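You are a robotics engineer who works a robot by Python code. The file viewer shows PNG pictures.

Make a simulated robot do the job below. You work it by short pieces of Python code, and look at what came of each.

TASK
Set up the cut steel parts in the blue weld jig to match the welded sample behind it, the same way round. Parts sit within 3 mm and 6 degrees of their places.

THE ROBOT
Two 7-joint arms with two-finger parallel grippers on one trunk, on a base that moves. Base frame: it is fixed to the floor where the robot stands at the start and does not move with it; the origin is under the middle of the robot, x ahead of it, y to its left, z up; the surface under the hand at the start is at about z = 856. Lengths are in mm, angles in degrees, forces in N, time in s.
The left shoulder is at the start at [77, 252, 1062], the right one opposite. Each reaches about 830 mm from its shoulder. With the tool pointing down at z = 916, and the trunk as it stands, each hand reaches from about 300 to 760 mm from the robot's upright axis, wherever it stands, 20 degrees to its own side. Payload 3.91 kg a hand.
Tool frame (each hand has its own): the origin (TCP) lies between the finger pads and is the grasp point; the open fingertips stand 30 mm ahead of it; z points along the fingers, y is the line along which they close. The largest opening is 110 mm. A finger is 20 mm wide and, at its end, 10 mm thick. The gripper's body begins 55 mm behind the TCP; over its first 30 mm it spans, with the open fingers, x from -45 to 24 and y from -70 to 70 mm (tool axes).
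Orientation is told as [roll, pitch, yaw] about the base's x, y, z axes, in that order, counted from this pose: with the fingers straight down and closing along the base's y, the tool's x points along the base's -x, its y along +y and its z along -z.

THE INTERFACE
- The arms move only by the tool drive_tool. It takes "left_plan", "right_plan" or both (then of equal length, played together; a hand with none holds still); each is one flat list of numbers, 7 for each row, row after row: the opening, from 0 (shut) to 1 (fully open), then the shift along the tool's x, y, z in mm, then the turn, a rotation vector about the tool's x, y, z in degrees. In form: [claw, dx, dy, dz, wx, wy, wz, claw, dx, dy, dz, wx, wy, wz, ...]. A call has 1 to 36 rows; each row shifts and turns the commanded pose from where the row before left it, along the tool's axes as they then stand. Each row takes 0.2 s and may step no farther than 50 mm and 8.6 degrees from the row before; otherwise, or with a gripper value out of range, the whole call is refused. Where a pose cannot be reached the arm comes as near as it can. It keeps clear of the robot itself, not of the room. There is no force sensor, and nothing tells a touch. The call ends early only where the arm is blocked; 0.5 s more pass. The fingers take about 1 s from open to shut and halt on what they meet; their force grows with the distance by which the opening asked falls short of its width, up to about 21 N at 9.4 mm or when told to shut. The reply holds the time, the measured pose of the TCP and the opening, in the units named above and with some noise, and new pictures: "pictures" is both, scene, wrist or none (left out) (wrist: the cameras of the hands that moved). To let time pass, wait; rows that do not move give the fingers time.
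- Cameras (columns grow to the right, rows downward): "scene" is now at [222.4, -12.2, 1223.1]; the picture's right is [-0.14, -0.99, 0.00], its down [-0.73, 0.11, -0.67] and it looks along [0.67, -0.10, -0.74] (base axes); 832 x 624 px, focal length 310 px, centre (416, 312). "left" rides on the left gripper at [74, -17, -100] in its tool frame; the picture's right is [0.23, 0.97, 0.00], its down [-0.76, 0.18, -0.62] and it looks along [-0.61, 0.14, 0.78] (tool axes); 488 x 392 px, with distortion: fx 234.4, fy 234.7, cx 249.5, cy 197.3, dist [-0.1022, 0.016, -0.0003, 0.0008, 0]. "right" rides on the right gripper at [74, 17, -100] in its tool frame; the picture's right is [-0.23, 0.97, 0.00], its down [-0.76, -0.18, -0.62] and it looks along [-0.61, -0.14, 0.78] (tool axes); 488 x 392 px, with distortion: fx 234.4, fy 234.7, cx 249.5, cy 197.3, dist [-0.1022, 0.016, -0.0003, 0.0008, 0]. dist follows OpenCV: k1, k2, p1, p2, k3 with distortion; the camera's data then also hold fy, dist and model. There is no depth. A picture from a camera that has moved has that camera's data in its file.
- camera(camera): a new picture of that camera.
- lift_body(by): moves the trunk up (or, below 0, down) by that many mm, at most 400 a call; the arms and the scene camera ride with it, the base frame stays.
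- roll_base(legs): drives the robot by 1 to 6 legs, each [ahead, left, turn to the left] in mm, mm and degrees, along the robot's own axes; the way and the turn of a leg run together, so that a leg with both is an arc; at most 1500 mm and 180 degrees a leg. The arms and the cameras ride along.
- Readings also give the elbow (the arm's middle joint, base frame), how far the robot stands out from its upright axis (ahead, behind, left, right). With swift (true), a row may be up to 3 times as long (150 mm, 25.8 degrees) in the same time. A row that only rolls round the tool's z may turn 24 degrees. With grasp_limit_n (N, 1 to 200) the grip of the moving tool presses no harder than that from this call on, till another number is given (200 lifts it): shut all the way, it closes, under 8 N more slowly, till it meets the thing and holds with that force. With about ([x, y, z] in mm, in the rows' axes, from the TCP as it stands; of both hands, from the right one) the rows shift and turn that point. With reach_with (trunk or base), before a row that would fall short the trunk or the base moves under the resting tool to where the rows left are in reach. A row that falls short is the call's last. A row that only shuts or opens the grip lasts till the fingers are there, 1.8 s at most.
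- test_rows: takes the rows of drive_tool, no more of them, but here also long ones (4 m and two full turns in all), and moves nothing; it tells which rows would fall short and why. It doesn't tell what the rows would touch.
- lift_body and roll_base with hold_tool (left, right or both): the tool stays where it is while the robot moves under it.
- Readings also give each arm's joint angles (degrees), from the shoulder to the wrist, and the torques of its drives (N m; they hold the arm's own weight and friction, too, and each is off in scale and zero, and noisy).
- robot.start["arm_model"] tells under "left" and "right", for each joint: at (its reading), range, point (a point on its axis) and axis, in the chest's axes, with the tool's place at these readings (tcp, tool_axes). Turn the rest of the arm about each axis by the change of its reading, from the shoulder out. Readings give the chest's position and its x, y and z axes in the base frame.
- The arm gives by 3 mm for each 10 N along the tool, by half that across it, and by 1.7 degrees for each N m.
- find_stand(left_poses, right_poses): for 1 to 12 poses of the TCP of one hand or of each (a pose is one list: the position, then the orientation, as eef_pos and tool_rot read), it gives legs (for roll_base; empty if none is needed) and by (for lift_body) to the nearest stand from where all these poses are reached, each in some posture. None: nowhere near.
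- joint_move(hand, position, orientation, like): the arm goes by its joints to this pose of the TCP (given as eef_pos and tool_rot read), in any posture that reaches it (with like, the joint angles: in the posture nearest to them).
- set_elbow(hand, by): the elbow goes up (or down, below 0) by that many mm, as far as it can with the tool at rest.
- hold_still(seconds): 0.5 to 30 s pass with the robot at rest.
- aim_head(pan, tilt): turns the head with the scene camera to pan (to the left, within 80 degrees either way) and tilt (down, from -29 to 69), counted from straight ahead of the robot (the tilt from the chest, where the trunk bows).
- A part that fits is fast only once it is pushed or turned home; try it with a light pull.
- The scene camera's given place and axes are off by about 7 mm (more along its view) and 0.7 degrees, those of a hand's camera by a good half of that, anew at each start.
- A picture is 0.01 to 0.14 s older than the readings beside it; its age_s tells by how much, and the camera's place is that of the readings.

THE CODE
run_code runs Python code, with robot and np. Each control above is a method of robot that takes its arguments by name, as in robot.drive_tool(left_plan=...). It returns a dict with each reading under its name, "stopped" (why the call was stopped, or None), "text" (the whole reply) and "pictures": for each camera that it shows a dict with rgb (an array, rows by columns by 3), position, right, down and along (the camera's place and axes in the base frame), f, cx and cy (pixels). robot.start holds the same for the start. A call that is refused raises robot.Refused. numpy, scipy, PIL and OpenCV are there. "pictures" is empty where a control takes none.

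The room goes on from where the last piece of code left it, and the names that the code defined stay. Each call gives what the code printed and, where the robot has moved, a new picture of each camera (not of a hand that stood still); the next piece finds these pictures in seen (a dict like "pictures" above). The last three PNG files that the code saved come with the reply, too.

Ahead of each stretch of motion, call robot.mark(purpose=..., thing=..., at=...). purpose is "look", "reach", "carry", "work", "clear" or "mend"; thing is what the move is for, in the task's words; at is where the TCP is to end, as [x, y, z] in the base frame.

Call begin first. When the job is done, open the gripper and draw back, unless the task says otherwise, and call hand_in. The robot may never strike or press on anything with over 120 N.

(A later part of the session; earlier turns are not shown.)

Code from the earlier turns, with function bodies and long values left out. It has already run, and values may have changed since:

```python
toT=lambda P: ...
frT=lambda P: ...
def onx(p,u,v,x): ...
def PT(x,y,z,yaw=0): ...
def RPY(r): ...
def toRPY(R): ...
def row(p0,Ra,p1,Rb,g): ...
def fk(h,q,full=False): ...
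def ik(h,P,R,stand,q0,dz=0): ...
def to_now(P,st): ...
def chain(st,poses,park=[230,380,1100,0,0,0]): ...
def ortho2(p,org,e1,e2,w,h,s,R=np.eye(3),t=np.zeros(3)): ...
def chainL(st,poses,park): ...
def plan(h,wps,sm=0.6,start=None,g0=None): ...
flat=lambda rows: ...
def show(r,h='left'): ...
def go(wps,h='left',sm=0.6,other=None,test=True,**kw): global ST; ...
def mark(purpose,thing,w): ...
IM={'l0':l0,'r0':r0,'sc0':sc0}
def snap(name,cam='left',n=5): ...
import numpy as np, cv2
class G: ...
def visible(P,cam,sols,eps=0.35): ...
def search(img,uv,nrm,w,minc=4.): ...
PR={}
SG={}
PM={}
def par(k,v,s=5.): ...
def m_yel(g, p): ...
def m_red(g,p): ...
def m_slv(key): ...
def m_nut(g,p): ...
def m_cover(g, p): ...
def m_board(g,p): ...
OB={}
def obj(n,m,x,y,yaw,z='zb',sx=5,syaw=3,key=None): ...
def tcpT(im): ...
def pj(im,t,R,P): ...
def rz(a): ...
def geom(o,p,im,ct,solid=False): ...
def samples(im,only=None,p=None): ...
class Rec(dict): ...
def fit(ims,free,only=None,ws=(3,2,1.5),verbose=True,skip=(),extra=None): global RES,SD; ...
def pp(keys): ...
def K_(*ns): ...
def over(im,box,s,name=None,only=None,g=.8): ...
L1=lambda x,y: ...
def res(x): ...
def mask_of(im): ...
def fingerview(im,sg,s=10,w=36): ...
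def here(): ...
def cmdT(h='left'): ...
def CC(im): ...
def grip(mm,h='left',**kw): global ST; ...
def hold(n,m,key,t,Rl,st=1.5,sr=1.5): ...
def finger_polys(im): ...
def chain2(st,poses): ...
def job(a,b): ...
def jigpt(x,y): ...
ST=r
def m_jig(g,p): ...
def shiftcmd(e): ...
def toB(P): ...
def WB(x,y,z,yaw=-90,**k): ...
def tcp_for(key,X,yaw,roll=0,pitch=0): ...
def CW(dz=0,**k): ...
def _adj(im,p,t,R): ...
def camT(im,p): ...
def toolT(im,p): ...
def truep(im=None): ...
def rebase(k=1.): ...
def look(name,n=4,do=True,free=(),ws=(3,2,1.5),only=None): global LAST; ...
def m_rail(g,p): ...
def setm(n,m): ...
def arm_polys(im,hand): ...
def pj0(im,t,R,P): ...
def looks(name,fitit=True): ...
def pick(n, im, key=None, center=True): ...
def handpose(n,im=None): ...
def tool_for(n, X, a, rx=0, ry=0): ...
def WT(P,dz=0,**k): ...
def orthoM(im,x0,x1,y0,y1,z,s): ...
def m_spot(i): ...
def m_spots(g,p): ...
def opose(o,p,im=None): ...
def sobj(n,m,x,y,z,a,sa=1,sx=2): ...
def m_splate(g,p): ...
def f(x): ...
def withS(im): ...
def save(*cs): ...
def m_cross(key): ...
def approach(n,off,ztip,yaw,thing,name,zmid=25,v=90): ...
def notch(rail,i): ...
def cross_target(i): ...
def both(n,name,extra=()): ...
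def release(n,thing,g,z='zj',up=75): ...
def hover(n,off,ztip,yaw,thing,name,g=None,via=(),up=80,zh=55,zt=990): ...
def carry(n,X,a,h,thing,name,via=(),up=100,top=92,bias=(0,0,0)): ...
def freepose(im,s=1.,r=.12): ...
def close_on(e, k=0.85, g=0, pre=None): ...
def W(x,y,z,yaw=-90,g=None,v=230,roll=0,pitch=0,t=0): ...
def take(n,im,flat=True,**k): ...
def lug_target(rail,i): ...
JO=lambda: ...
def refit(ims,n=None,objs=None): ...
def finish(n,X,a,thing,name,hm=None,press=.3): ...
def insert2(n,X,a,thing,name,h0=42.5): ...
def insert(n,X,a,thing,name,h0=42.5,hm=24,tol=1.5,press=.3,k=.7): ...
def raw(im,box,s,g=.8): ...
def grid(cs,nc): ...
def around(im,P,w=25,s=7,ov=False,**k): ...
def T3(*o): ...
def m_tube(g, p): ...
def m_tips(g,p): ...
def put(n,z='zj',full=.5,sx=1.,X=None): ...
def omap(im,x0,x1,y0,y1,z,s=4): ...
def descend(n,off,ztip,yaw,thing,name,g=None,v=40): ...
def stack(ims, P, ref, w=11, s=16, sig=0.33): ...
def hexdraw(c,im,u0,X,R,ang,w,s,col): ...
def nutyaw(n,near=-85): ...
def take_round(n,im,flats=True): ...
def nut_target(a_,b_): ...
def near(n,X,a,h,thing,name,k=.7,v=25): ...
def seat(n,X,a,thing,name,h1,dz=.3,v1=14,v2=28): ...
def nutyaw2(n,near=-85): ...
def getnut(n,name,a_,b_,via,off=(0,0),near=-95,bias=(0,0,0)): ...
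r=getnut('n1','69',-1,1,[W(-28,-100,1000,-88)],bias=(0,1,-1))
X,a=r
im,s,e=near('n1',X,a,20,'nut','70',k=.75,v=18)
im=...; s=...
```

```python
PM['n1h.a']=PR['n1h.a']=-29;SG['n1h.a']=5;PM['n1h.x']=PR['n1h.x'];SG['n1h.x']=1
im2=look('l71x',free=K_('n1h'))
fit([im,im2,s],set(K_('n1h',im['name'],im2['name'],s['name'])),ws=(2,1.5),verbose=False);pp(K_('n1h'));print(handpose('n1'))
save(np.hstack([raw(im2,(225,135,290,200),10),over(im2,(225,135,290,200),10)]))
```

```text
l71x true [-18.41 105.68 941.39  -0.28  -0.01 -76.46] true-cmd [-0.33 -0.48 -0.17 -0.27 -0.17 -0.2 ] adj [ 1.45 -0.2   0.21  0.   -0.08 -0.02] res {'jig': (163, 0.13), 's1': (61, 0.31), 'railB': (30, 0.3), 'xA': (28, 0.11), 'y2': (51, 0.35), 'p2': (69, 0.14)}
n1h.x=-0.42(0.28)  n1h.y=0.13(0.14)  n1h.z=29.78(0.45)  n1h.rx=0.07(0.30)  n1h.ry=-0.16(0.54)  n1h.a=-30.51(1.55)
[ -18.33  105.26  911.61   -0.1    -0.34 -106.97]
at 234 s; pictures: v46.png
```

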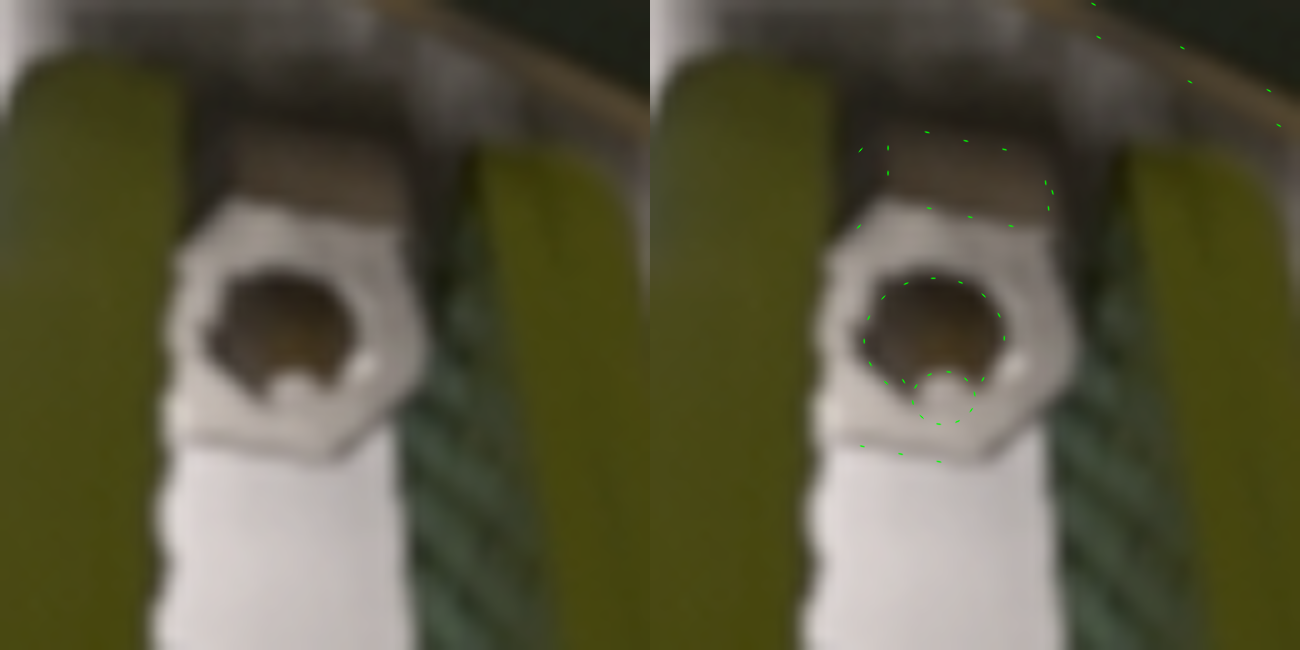

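```python
SG['n1h.a']=2;PM['n1h.a']=-30
rebase();P=tool_for('n1',np.r_[handpose('n1')[:2]*.5+X[:2]*.5,X[2]+.8],a);print(P,cmdT());mark('work','nut',WT(P))
w=WT(P,0,v=20)
go([W(P[0],P[1],P[2],P[5],t=.8)],sm=.4)
im,s=both('n1','72');print(handpose('n1')-np.r_[X,0,0,a])
save(np.hstack([over(im,(200,100,320,220),6)[:640],around(s,X,32,10,ov=True)]))
```

```text
rebase [-0.34 -0.47 -0.17 -0.27 -0.18 -0.2 ]
[-18.27 105.45 941.83  -0.03   0.23 -59.41] [-18.42 105.68 941.39  -0.28  -0.01 -76.46]
t 235.5 stop None T [-17.81 107.97 941.9 ] rot [  0.1    0.1  -59.61] grip 16.1 err [ 0.25  2.55  0.07  0.1   0.1  -0.2 ] q [100.8, 115.1, -67.0, 100.0, 99.2, -91.8, -58.5]
l72 true [-17.79 105.77 941.85   0.17   0.29 -59.68] true-cmd [ 0.48  0.32  0.01  0.17  0.29 -0.28] adj [ 1.47 -1.69  0.63  0.04 -0.   -0.02] res {'jig': (177, 0.19), 's1': (57, 0.36), 'railB': (41, 0.27), 'y2': (81, 0.29), 'p2': (57, 0.26)}
n1h.x=-0.34(0.30)  n1h.y=0.27(0.16)  n1h.z=30.06(0.46)  n1h.rx=0.03(0.30)  n1h.ry=-0.04(0.58)  n1h.a=-30.18(1.60)
part [-17.38 105.78 911.78   0.07   0.25 -89.86]
[0.33 0.53 0.53 0.07 0.25 0.06]
s_72 233 207 |
at 236 s; pictures: scene, left, v47.png
```

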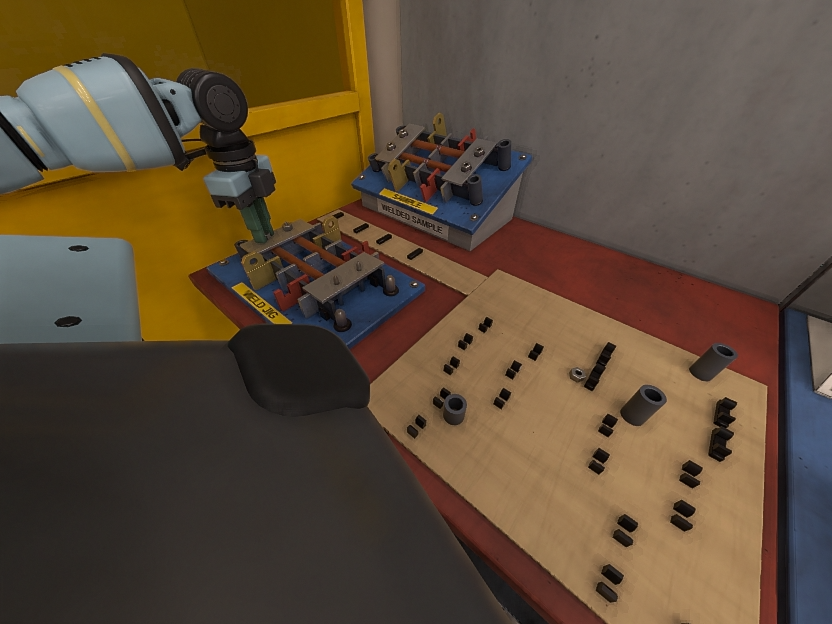

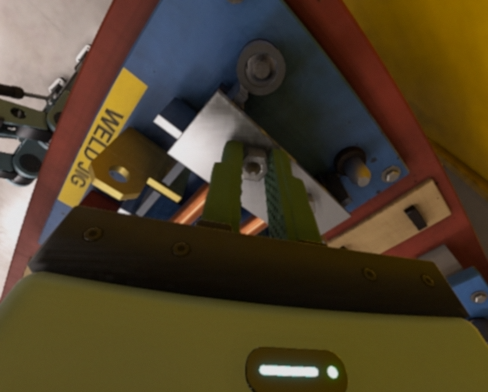

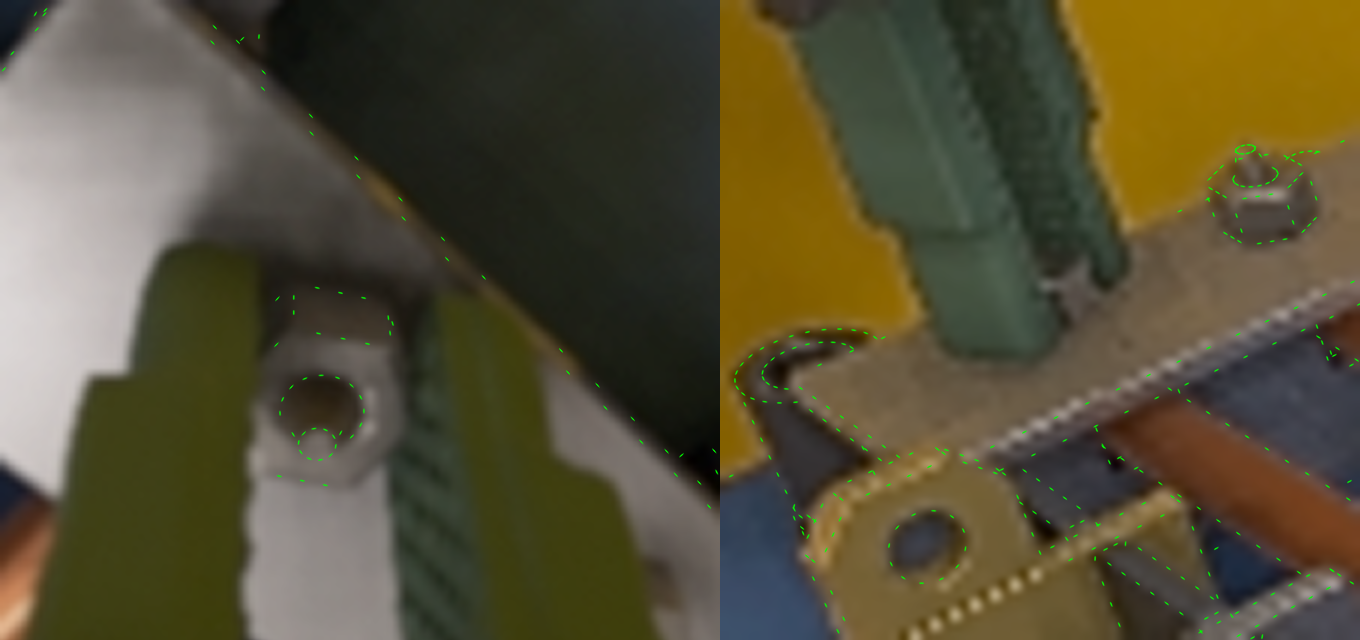

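```python
c=[]
for k,im_ in IM.items():
    if k.startswith('l'):
        try:
            t,R=toolT(im_,PR)
            if np.hypot(t[0]-102,t[1]+460)<170: c.append((k,np.round(t),round(toRPY(R)[2])))
        except Exception as ex: pass
print(c)
```

```text
[('l13', array([ 138., -431.,  957.]), -90), ('l14', array([ 137., -431.,  895.]), -90), ('l17', array([   3., -360.,  953.]), -90), ('l18', array([   2., -361.,  897.]), -90), ('l22', array([  51., -350.,  950.]), -90), ('l23', array([  53., -348.,  898.]), -90), ('l26', array([   2., -559.,  954.]), -90), ('l27', array([  -1., -561.,  906.]), -90), ('l30', array([  98., -319.,  963.]), -90), ('l31', array([ 103., -316.,  905.]), -90), ('l34', array([ 103., -403.,  968.]), -90), ('l35', array([ 102., -401.,  904.]), -90), ('l38', array([  55., -512.,  951.]), -90), ('l39', array([  51., -513.,  906.]), -90), ('l42', array([  55., -599.,  952.]), -90), ('l43', array([  52., -596.,  902.]), -90), ('l50', array([ -29., -540.,  922.]), -90), ('l51', array([ -29., -496.,  891.]), -90), ('l58', array([ 207., -501.,  921.]), -90), ('l59', array([ 209., -498.,  886.]), -90)]
at 236 s; pictures: none, as the robot has not moved
```

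```python
zb=PR['zb']
save(np.hstack([omap(IM[k],60,160,-510,-430,zb,s=6) for k in('l38','l42','l26')]))
```

```text
at 236 s; pictures: v48.png
```

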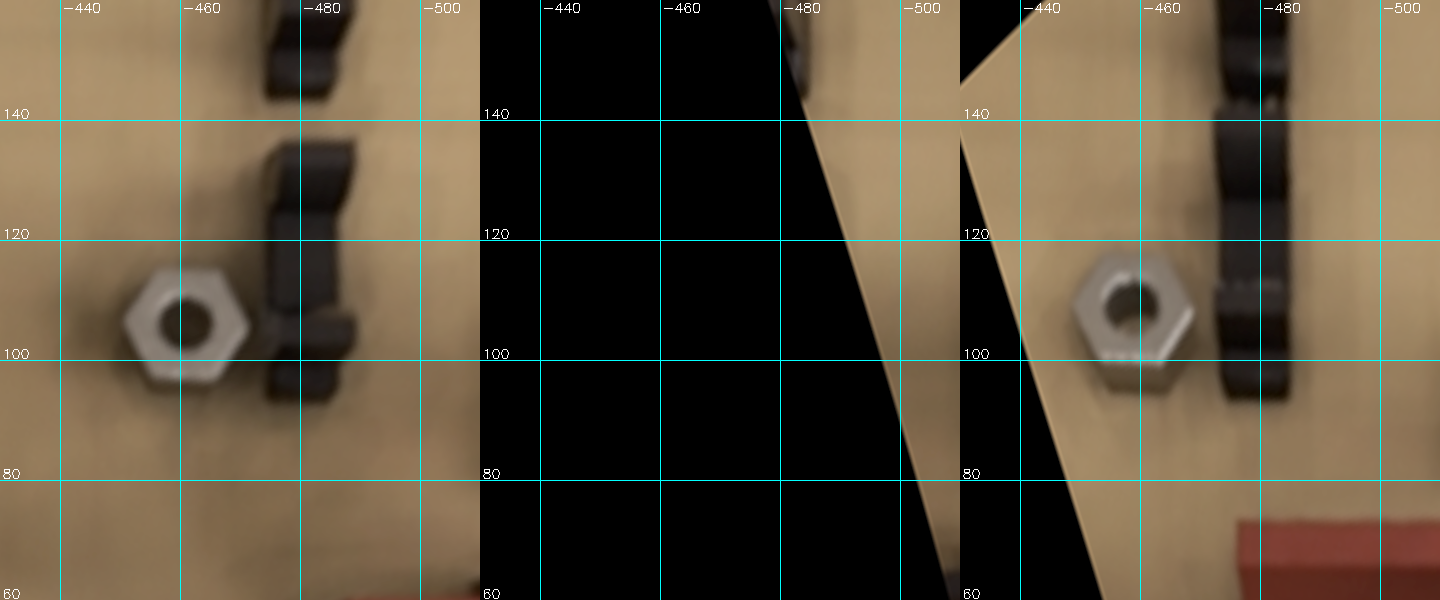

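```python
def woff(n,d):
    a=np.radians(PR[n+'.a']);return (np.cos(a)*d[0]+np.sin(a)*d[1],-np.sin(a)*d[0]+np.cos(a)*d[1])
release('n1','nut',28,up=70)
im=hover('n3',woff('n3',(-1.6,3.65)),1.5,-65,'nut','l73',g=28,up=70,zh=38,zt=990,via=[W(30,-100,1012,-62)])
s=looks('s_73')
save(over(im,(170,40,350,220),4),around(s,X,40,9,ov=True))
```

```text
t 236.1 stop None T [-17.56 107.35 941.5 ] rot [  0.1    0.1  -59.21] grip 28.3 err [ 0.55  1.95 -0.33  0.1   0.1   0.2 ] q [100.8, 115.1, -67.0, 100.0, 99.2, -91.8, -58.0]
t 240.4 stop None T [ 101.22 -451.28  929.3 ] rot [  0.    -0.1  -65.11] grip 28.3 err [ 0.1   5.29  3.33  0.   -0.1  -0.11] q [126.2, 34.8, -85.6, 100.3, 94.4, -95.9, 15.1]
l73 true [  99.91 -452.17  929.27    0.14   -0.02  -65.21] true-cmd [-0.76  4.37  3.3   0.14 -0.02 -0.21] adj [-0.35  1.82  0.49  0.14 -0.16 -0.1 ] res {'n3': (47, 0.16)}
n3.x=101.89(0.21)  n3.y=-457.56(0.68)  n3.a=-31.73(1.95)
s_73 225 198 |
at 240 s; pictures: scene, left, v49.png
```

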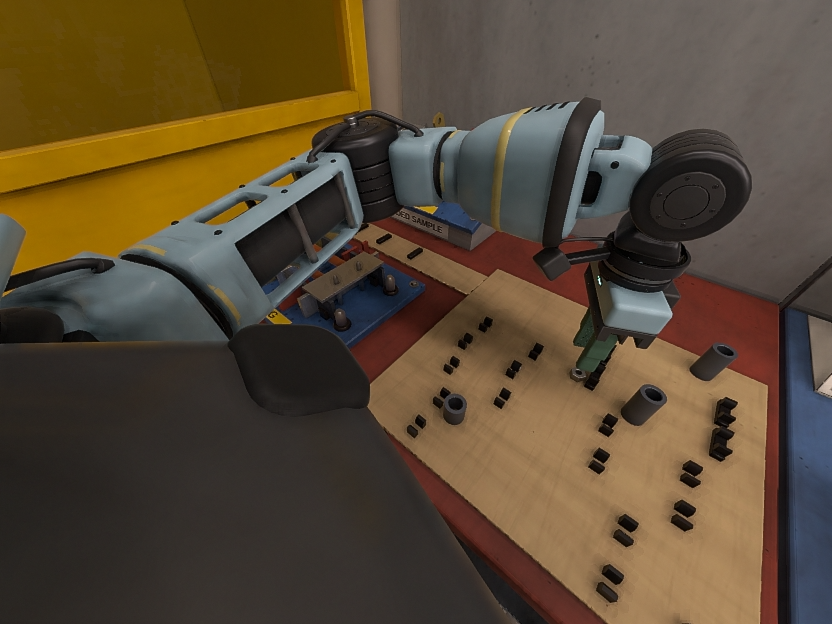

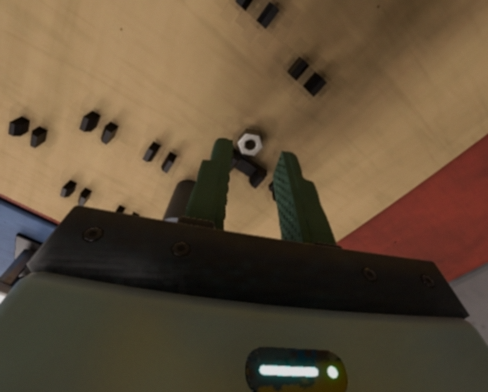

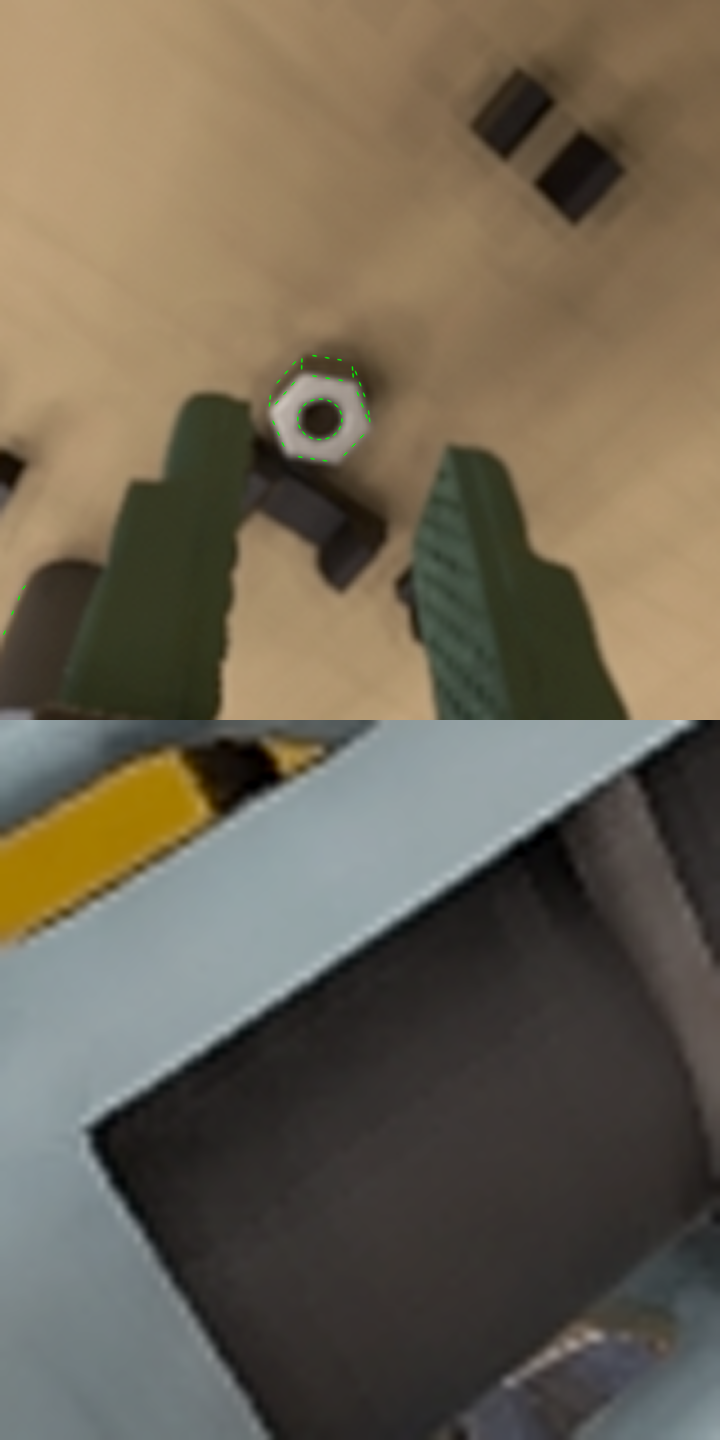

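```python
SG_bak={k:(PM.get(k),SG.get(k)) for k in K_('n3')}
im,e=descend('n3',woff('n3',(-1.9,5.0)),2.6,-64,'nut','l74',g=28)
t,R=toolT(im,PR);Xn,_=opose(OB['n3'],PR);print('nut in tool',R.T@(Xn-t))
save(over(im,(190,90,330,230),6))
```

```text
rebase [-0.76  4.37  3.3   0.14 -0.02 -0.21]
t 242.1 stop None T [ 101.74 -456.94  887.5 ] rot [  0.    -0.1  -63.81] grip 28.3 err [ 2.11 -4.22 -1.57  0.   -0.1   0.19] q [123.0, 34.8, -88.5, 100.8, 90.9, -91.7, 16.5]
l74 true [ 100.47 -454.3   887.07    0.13   -0.18  -63.83] true-cmd [ 0.48 -1.74 -2.01  0.13 -0.18  0.17] adj [-0.33  2.77  0.94  0.01 -0.06 -0.01] res {'n3': (40, 0.22)}
grasp error [ 0.48 -1.74 -2.01] [18.55, -0.54, 8.47, 0.66, 0.01, 0.08, 0.02] [18.45, -1.15, 8.14, -0.99, -0.03, 0.03, 0.02]
nut in tool [-3.46 -0.23 30.6 ]
at 242 s; pictures: scene, left, v50.png
```

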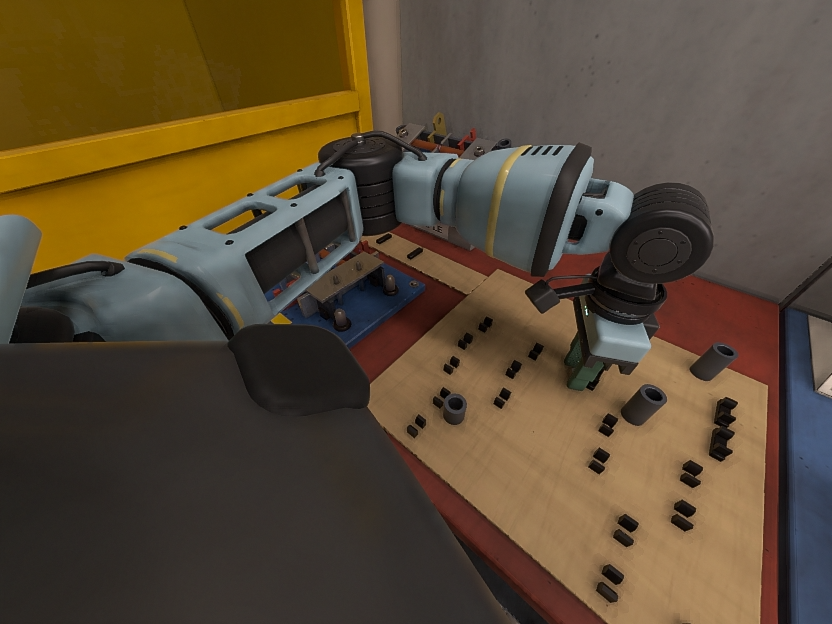

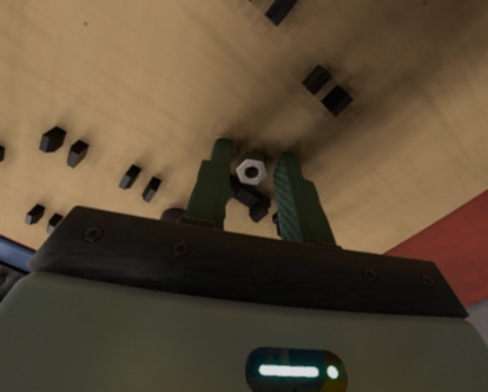

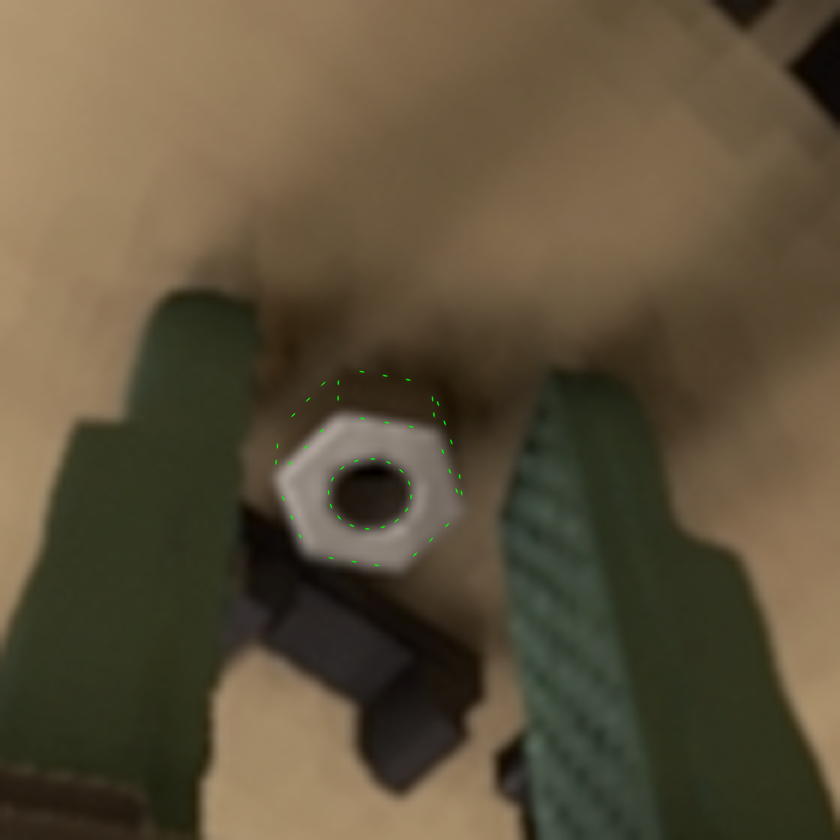

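```python
def nutgo(n,im,a_,b_,via,name,bias=(0,0,0),a0=-30):
    grip(0)
    if not 15<ST['left_grip_width']<17.5: print('STOP width');return None
    take_round(n,im);PR[n+'h.a']=PM[n+'h.a']=a0;SG[n+'h.a']=1.5;X,a=nut_target(a_,b_)
    im,s=carry(n,X,a,28,'nut',name,via=via,up=100,top=55,bias=bias)
    save(np.hstack([over(im,(200,100,320,220),6)[:640],around(s,X,32,10,ov=True)]));return X,a
r=nutgo('n3',im,1,-1,[],'75',bias=(0,0,-1))
```

```text
t 242.7 stop None T [ 101.73 -457.04  887.3 ] rot [  0.    -0.1  -63.81] grip 16.4 err [ 2.11 -4.32 -1.77  0.   -0.1   0.19] q [122.9, 34.8, -88.5, 100.8, 90.9, -91.7, 16.5]
in hand [-3.46 -0.23 30.6 ]
t 246.4 stop None T [  28.26 -104.24  968.4 ] rot [ -0.4    0.   -59.91] grip 16.4 err [-0.1  -2.66 -2.45 -0.4   0.18  0.01] q [126.0, 92.6, -76.6, 119.9, 99.1, -105.2, -17.1]
l75 true [  29.08 -106.08  968.91   -0.45   -0.1   -59.99] true-cmd [ 0.5  -4.48 -1.93 -0.45  0.07 -0.07] adj [ 0.35  1.06  0.52 -0.1  -0.02 -0.05] res {'jig': (115, 0.24), 'board': (41, 0.16), 'spots': (36, 0.3), 'railA': (65, 0.21), 'xS': (43, 0.28), 'r2': (62, 0.31), 'p1': (78, 0.55), 'n3': (32, 0.17)}
n3h.x=-3.62(0.27)  n3h.y=0.09(0.13)  n3h.z=30.52(0.42)  n3h.rx=0.05(0.29)  n3h.ry=-0.00(0.55)  n3h.a=-30.72(1.27)
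part [  30.79 -109.33  938.4    -0.38   -0.16  -90.7 ]
want [  30.62 -104.51  911.25] -89.91542368394805
s_75 327 238 |
at 246 s; pictures: scene, left, v51.png
```

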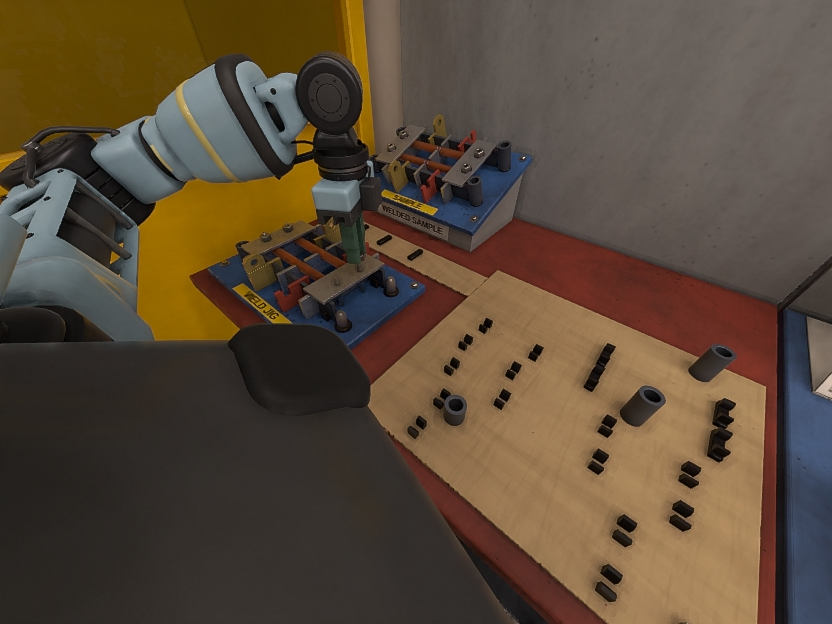

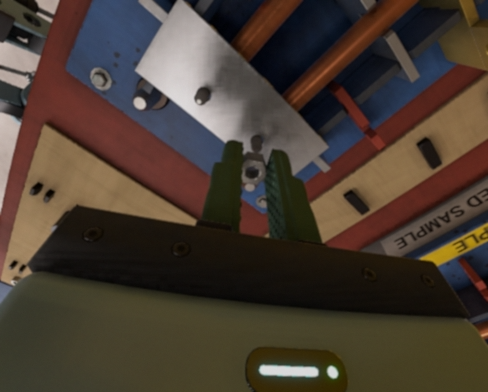

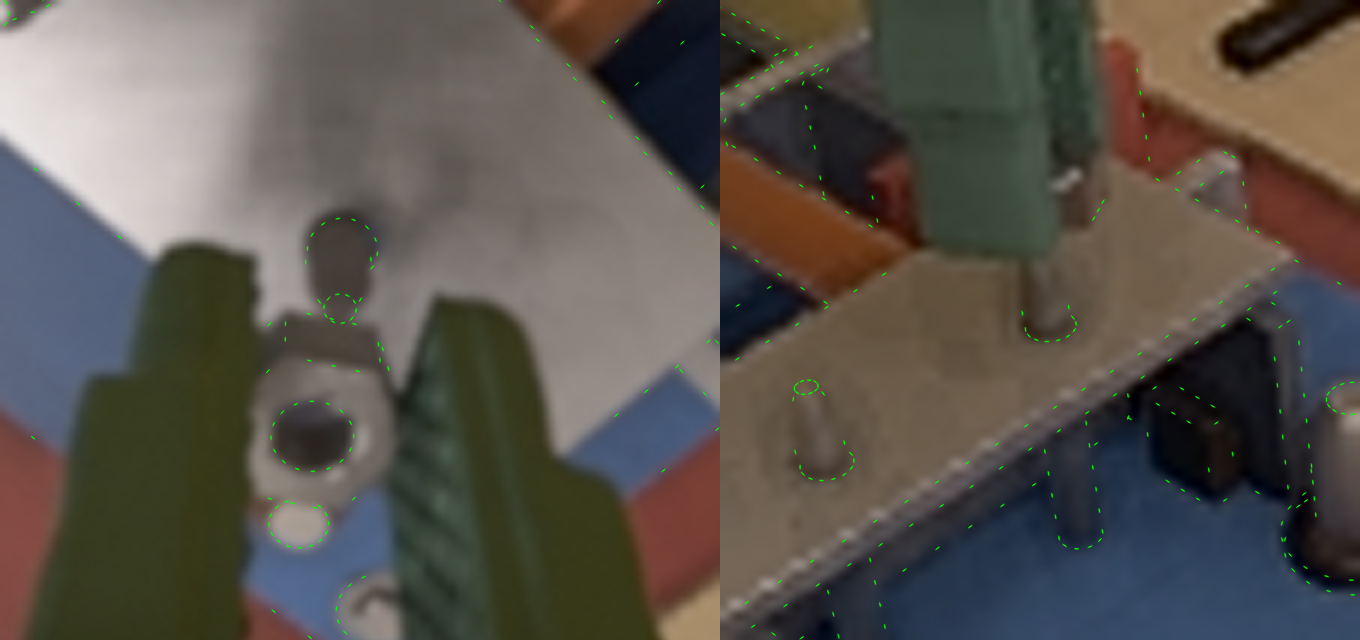

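```python
X,a=r
im,s,e=near('n3',X,a,20.5,'nut','76',k=.72,v=18)
if np.abs(e[:2]).max()<1.5:
    im,s,ok=seat('n3',X,a,'nut','77',15.5);print(ok)
save(np.hstack([over(im,(200,100,320,220),6)[:640],around(s,X,32,10,ov=True)]))
```

```text
rebase [ 0.5  -4.48 -1.93 -0.45  0.07 -0.07]
t 247.6 stop None T [  28.49 -100.24  962.2 ] rot [  0.2   -0.4  -58.81] grip 16.4 err [-0.42  2.45 -0.06  0.24 -0.24  0.39] q [125.3, 93.7, -77.1, 120.3, 98.0, -103.6, -17.1]
l76 true [  29.09 -101.6   962.07    0.1    -0.49  -59.02] true-cmd [ 0.38  1.12 -0.19  0.15 -0.32  0.18] adj [ 0.92  0.77  0.14 -0.14  0.01  0.1 ] res {'jig': (114, 0.22), 'board': (30, 0.16), 'spots': (33, 0.19), 'railA': (72, 0.24), 'xS': (50, 0.3), 'r2': (63, 0.47), 't2': (27, 0.28), 'p1': (83, 0.58), 'n3': (31, 0.13)}
n3h.x=-3.56(0.30)  n3h.y=0.10(0.13)  n3h.z=30.54(0.44)  n3h.rx=0.02(0.29)  n3h.ry=0.00(0.55)  n3h.a=-30.09(1.24)
part [  31.2  -104.79  931.57    0.26   -0.21  -89.11]
error [ 0.58 -0.28 -0.19] 0.8030007429485408
rebase [ 0.39  1.12 -0.19  0.14 -0.32  0.18]
t 249.1 stop None T [  29.42 -101.12  942.3 ] rot [  0.1    0.2  -59.61] grip 16.4 err [0.52 0.4  0.22 0.12 0.37 0.21] q [123.0, 94.2, -78.6, 121.2, 96.2, -100.8, -18.0]
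l77 true [  28.67 -101.85  942.55    0.12    0.07  -59.82] true-cmd [-0.2  -0.37  0.48  0.14  0.24  0.  ] adj [ 0.34 -0.9   1.71 -0.15 -0.07 -0.02] res {'jig': (110, 0.23), 'spots': (31, 0.23), 'railA': (71, 0.24), 'xS': (42, 0.31), 'r2': (59, 0.26), 't2': (27, 0.3), 'p1': (69, 0.67)}
n3h.x=-3.52(0.31)  n3h.y=0.02(0.15)  n3h.z=30.49(0.46)  n3h.rx=0.04(0.30)  n3h.ry=-0.16(0.57)  n3h.a=-29.98(1.40)
part [  30.49 -104.82  912.06    0.06    0.14  -89.79]
end error [-0.12 -0.31  0.8 ] 0.12218995832000701 [6.02, -0.37, 7.18, -0.01, 0.34, 0.38, -0.04] [6.35, -0.88, 7.62, -1.26, 0.0, 0.02, -0.03]
True
s_77 328 239 |
at 249 s; pictures: scene, left, v52.png
```

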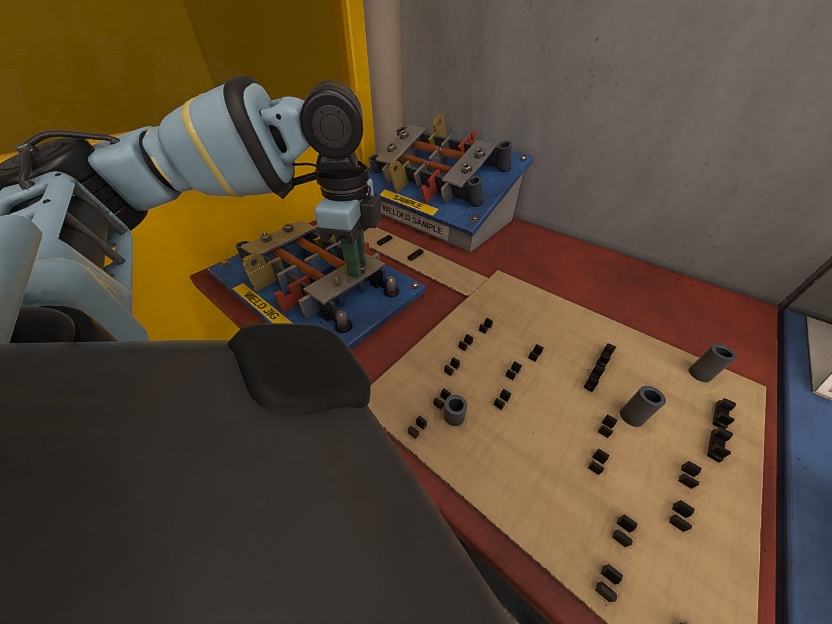

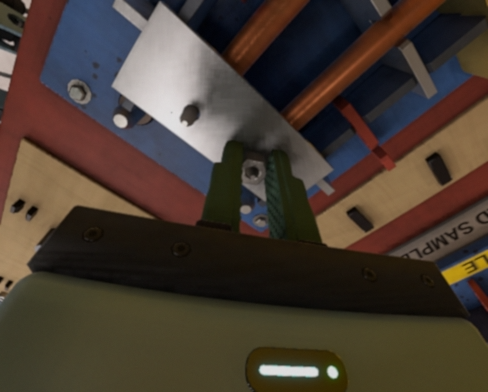

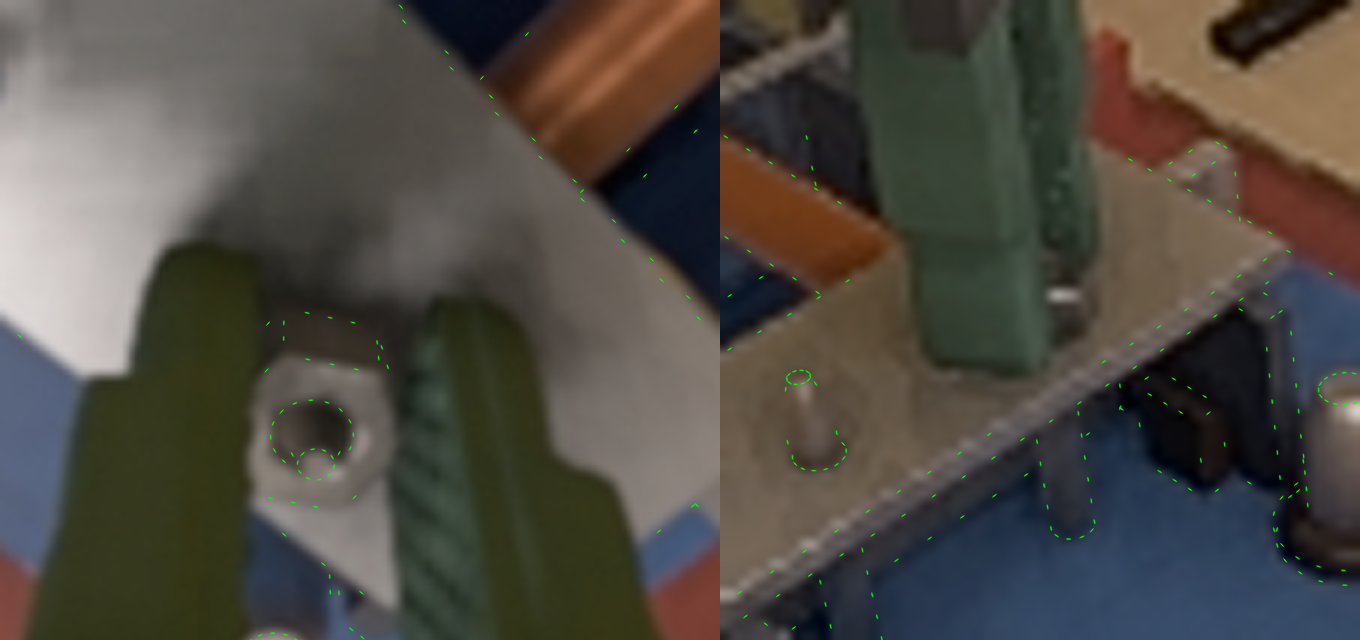

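```python
print(frT(np.array([-91.7,-620.9,887.])))
save(np.hstack([omap(IM[k],-140,-30,-670,-570,zb,s=5) for k in('l50','l51','l42')]))
```

```text
[ 433.19 -413.1   887.  ]
at 249 s; pictures: v53.png
```

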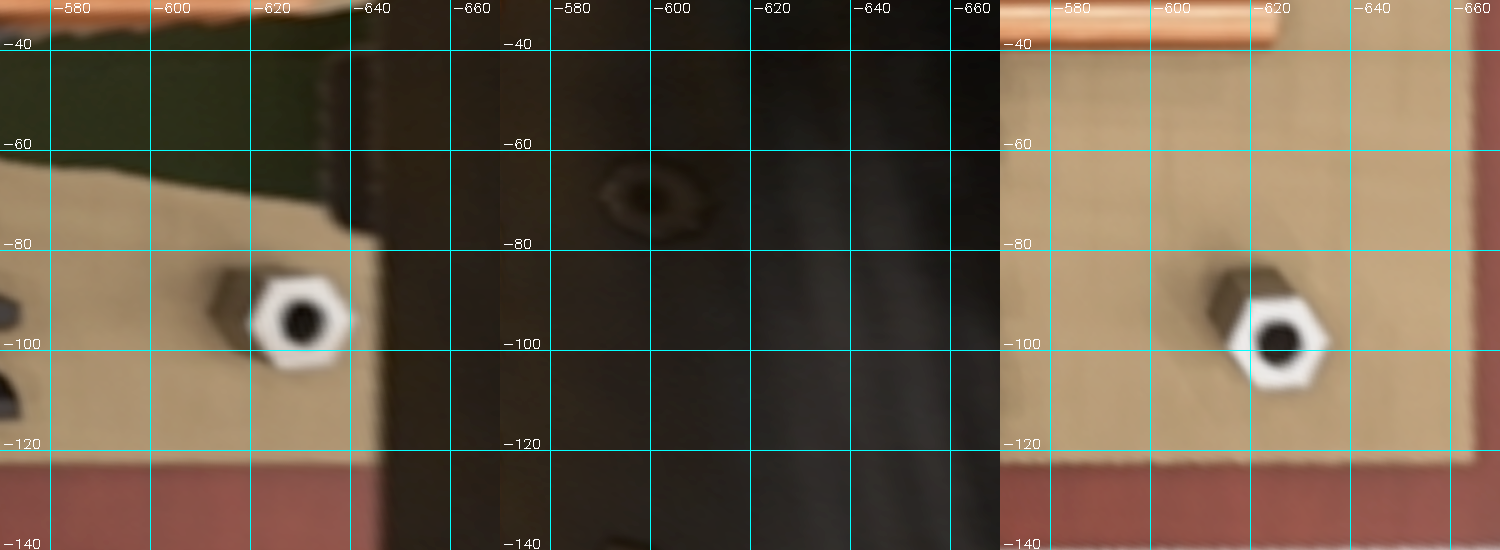

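```python
print([ (j.get('range')) for j in robot.start['arm_model']['left']['joints']] if isinstance(robot.start['arm_model']['left'],dict) and 'joints' in robot.start['arm_model']['left'] else robot.start['arm_model']['left'].keys())
for yw in(-59,-119):
    rows,end=plan('left',[CW(60,v=170),W(-91.7,-620.9,990,yw),W(-91.7,-620.9,886,yw,v=150)],.6)
    print(yw,len(rows),robot.test_rows(left_plan=flat(rows))['text'])
```

```text
dict_keys(['at', 'range', 'point', 'axis', 'slides', 'tcp', 'tool_axes'])
-59 20 every row is in reach
-119 20 every row is in reach
at 249 s; pictures: scene
```

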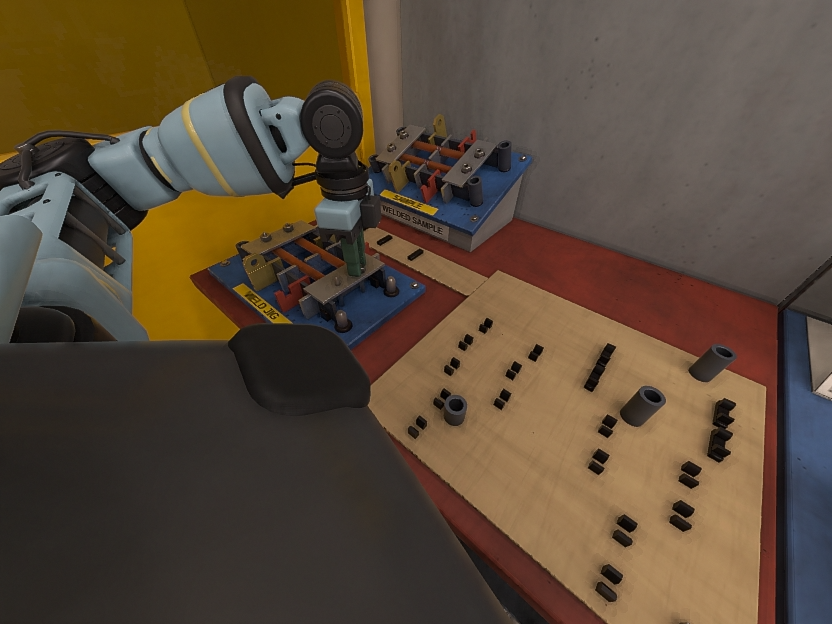

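```python
s=looks('s_78')
print([k for k in IM if k.startswith('s')][:12])
save(np.hstack([omap(s,-160,340,-900,-540,zb-10,s=1.5),omap(IM['l42'],-160,340,-900,-540,zb-10,s=1.5)]))
print(ST['right_eef_pos'],toT(np.array(ST['right_eef_pos'])) if 'right_eef_pos' in ST else ST.keys())
```

```text
['sc0', 'sc1', 'sc2', 'sc3', 'sc4', 'sc5', 's11', 's12', 's13', 's15', 's16', 's17']
[397.3, -782.0, 1119.3] [-158.39 -985.49 1119.3 ]
at 249 s; pictures: v54.png
```

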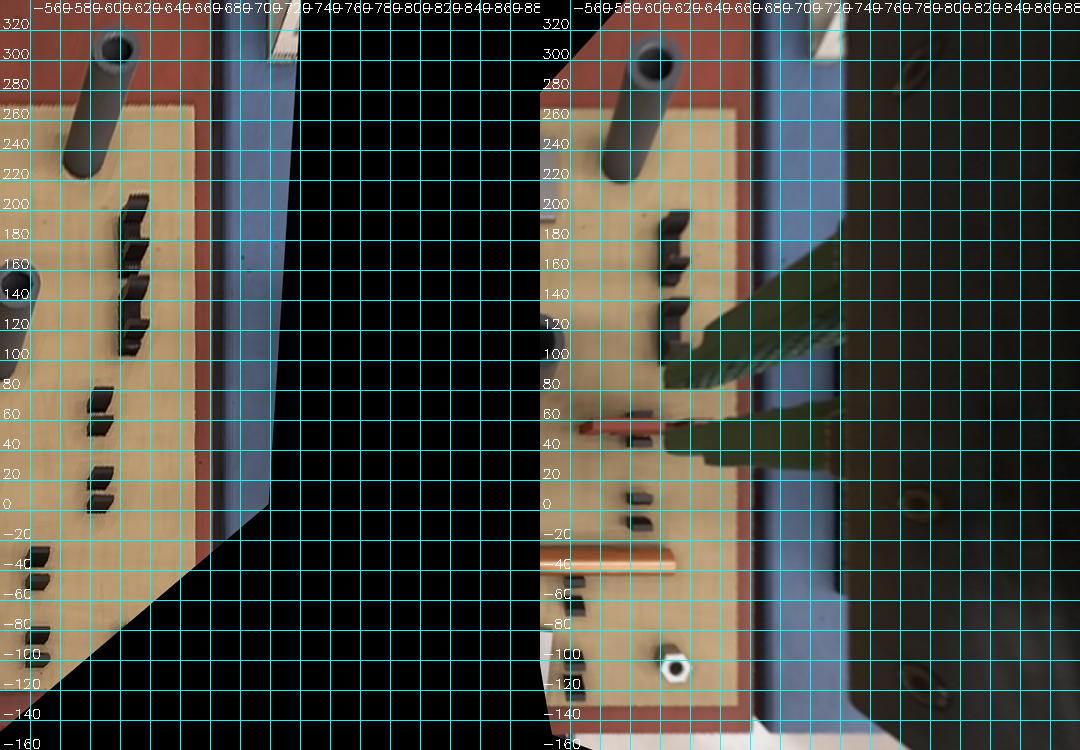

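```python
out=[]
for k in ['sc0','sc1','sc2','sc3','sc4','sc5']:
    im_=IM[k];ct,cR=camT(im_,PR);uv=pj(im_,ct,cR,np.array([[-92,-621,857.],[-92,-735,850]]));print(k,uv.round())
    out.append(cv2.resize(im_['rgb'],(555,416)))
save(np.vstack([np.hstack(out[:3]),np.hstack(out[3:])]))
```

```text
sc0 [[667. 350.]
 [728. 338.]]
sc1 [[666. 350.]
 [728. 338.]]
sc2 [[429. 428.]
 [509. 396.]]
sc3 [[688. 642.]
 [888. 809.]]
sc4 [[688. 641.]
 [886. 806.]]
sc5 [[687. 642.]
 [886. 808.]]
at 249 s; pictures: v55.png
```

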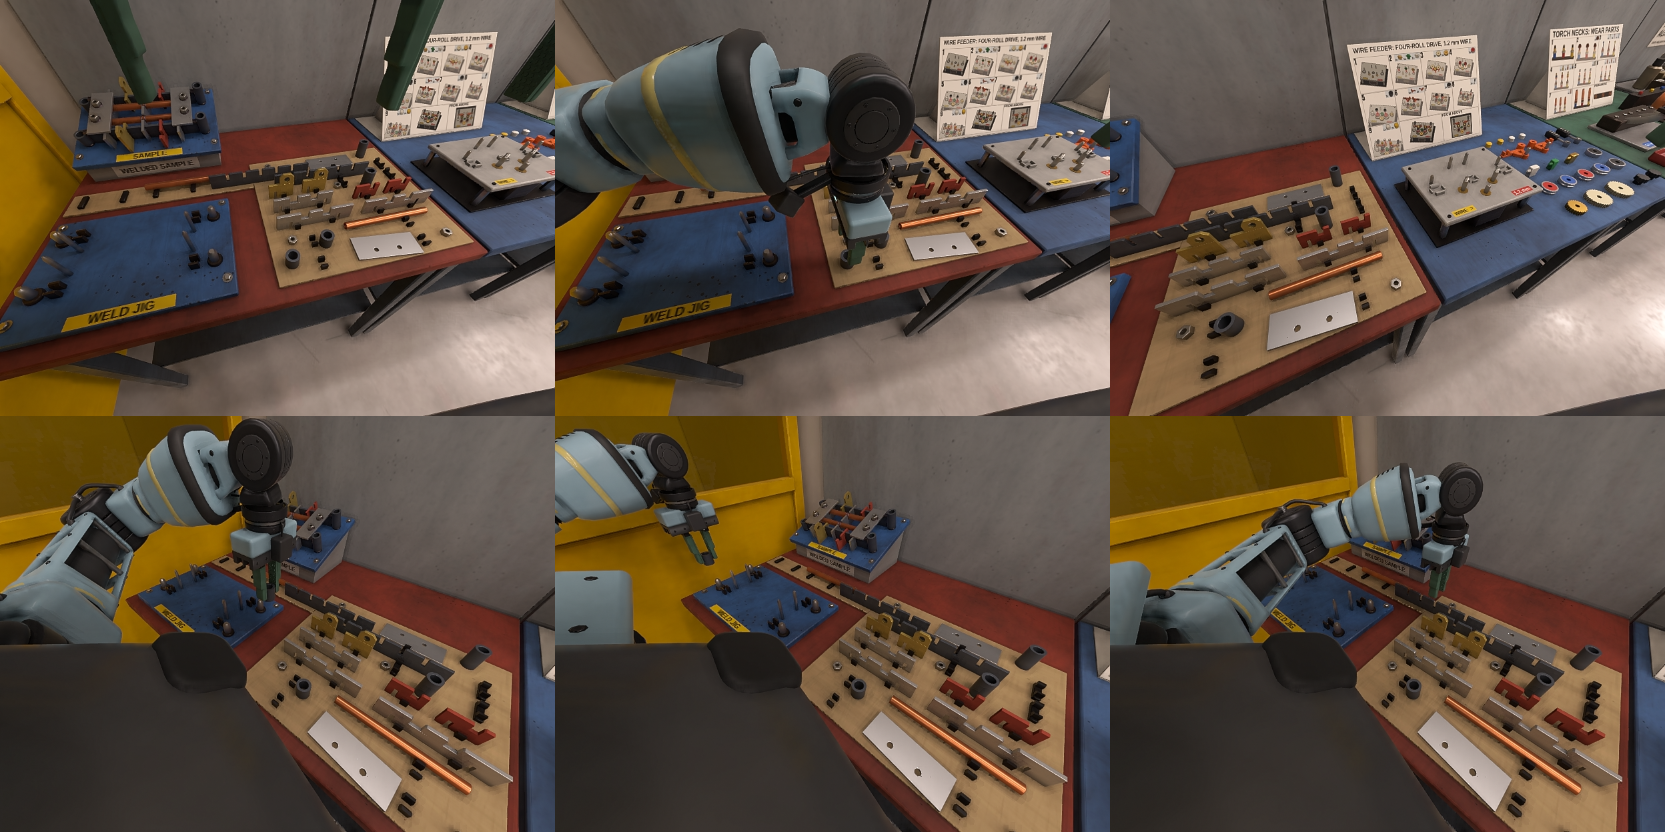

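```python
release('n3','nut',28,up=62)
im=hover('n2',(0,0),1.5,-58,'nut','l79',g=28,up=62,zh=38,zt=985)
s=looks('s_79')
save(over(im,(170,40,350,220),4),around(s,X,40,9,ov=True))
```

```text
t 249.7 stop None T [  29.17 -101.7   942.7 ] rot [  0.2    0.2  -59.81] grip 28.4 err [ 0.32 -0.2   0.62  0.22  0.37  0.01] q [122.9, 94.2, -78.6, 121.2, 96.1, -100.6, -18.0]
t 253.7 stop None T [ -91.58 -620.81  921.9 ] rot [  0.     0.2  -58.11] grip 28.5 err [ 0.16  0.07 -4.07  0.    0.2  -0.11] q [131.2, 4.3, -89.9, 106.0, 99.2, -88.4, 57.8]
l79 true [ -92.64 -622.48  922.42    0.01    0.41  -58.22] true-cmd [-0.9  -1.62 -3.55  0.01  0.41 -0.22] adj [ 0.81  0.3  -0.63  0.04  0.04 -0.05] res {'s3': (59, 0.13), 'n2': (47, 0.18)}
n2.x=-91.38(0.15)  n2.y=-620.74(0.23)  n2.a=-26.66(2.22)
s_79 319 229 |
at 254 s; pictures: scene, left, v56.png
```

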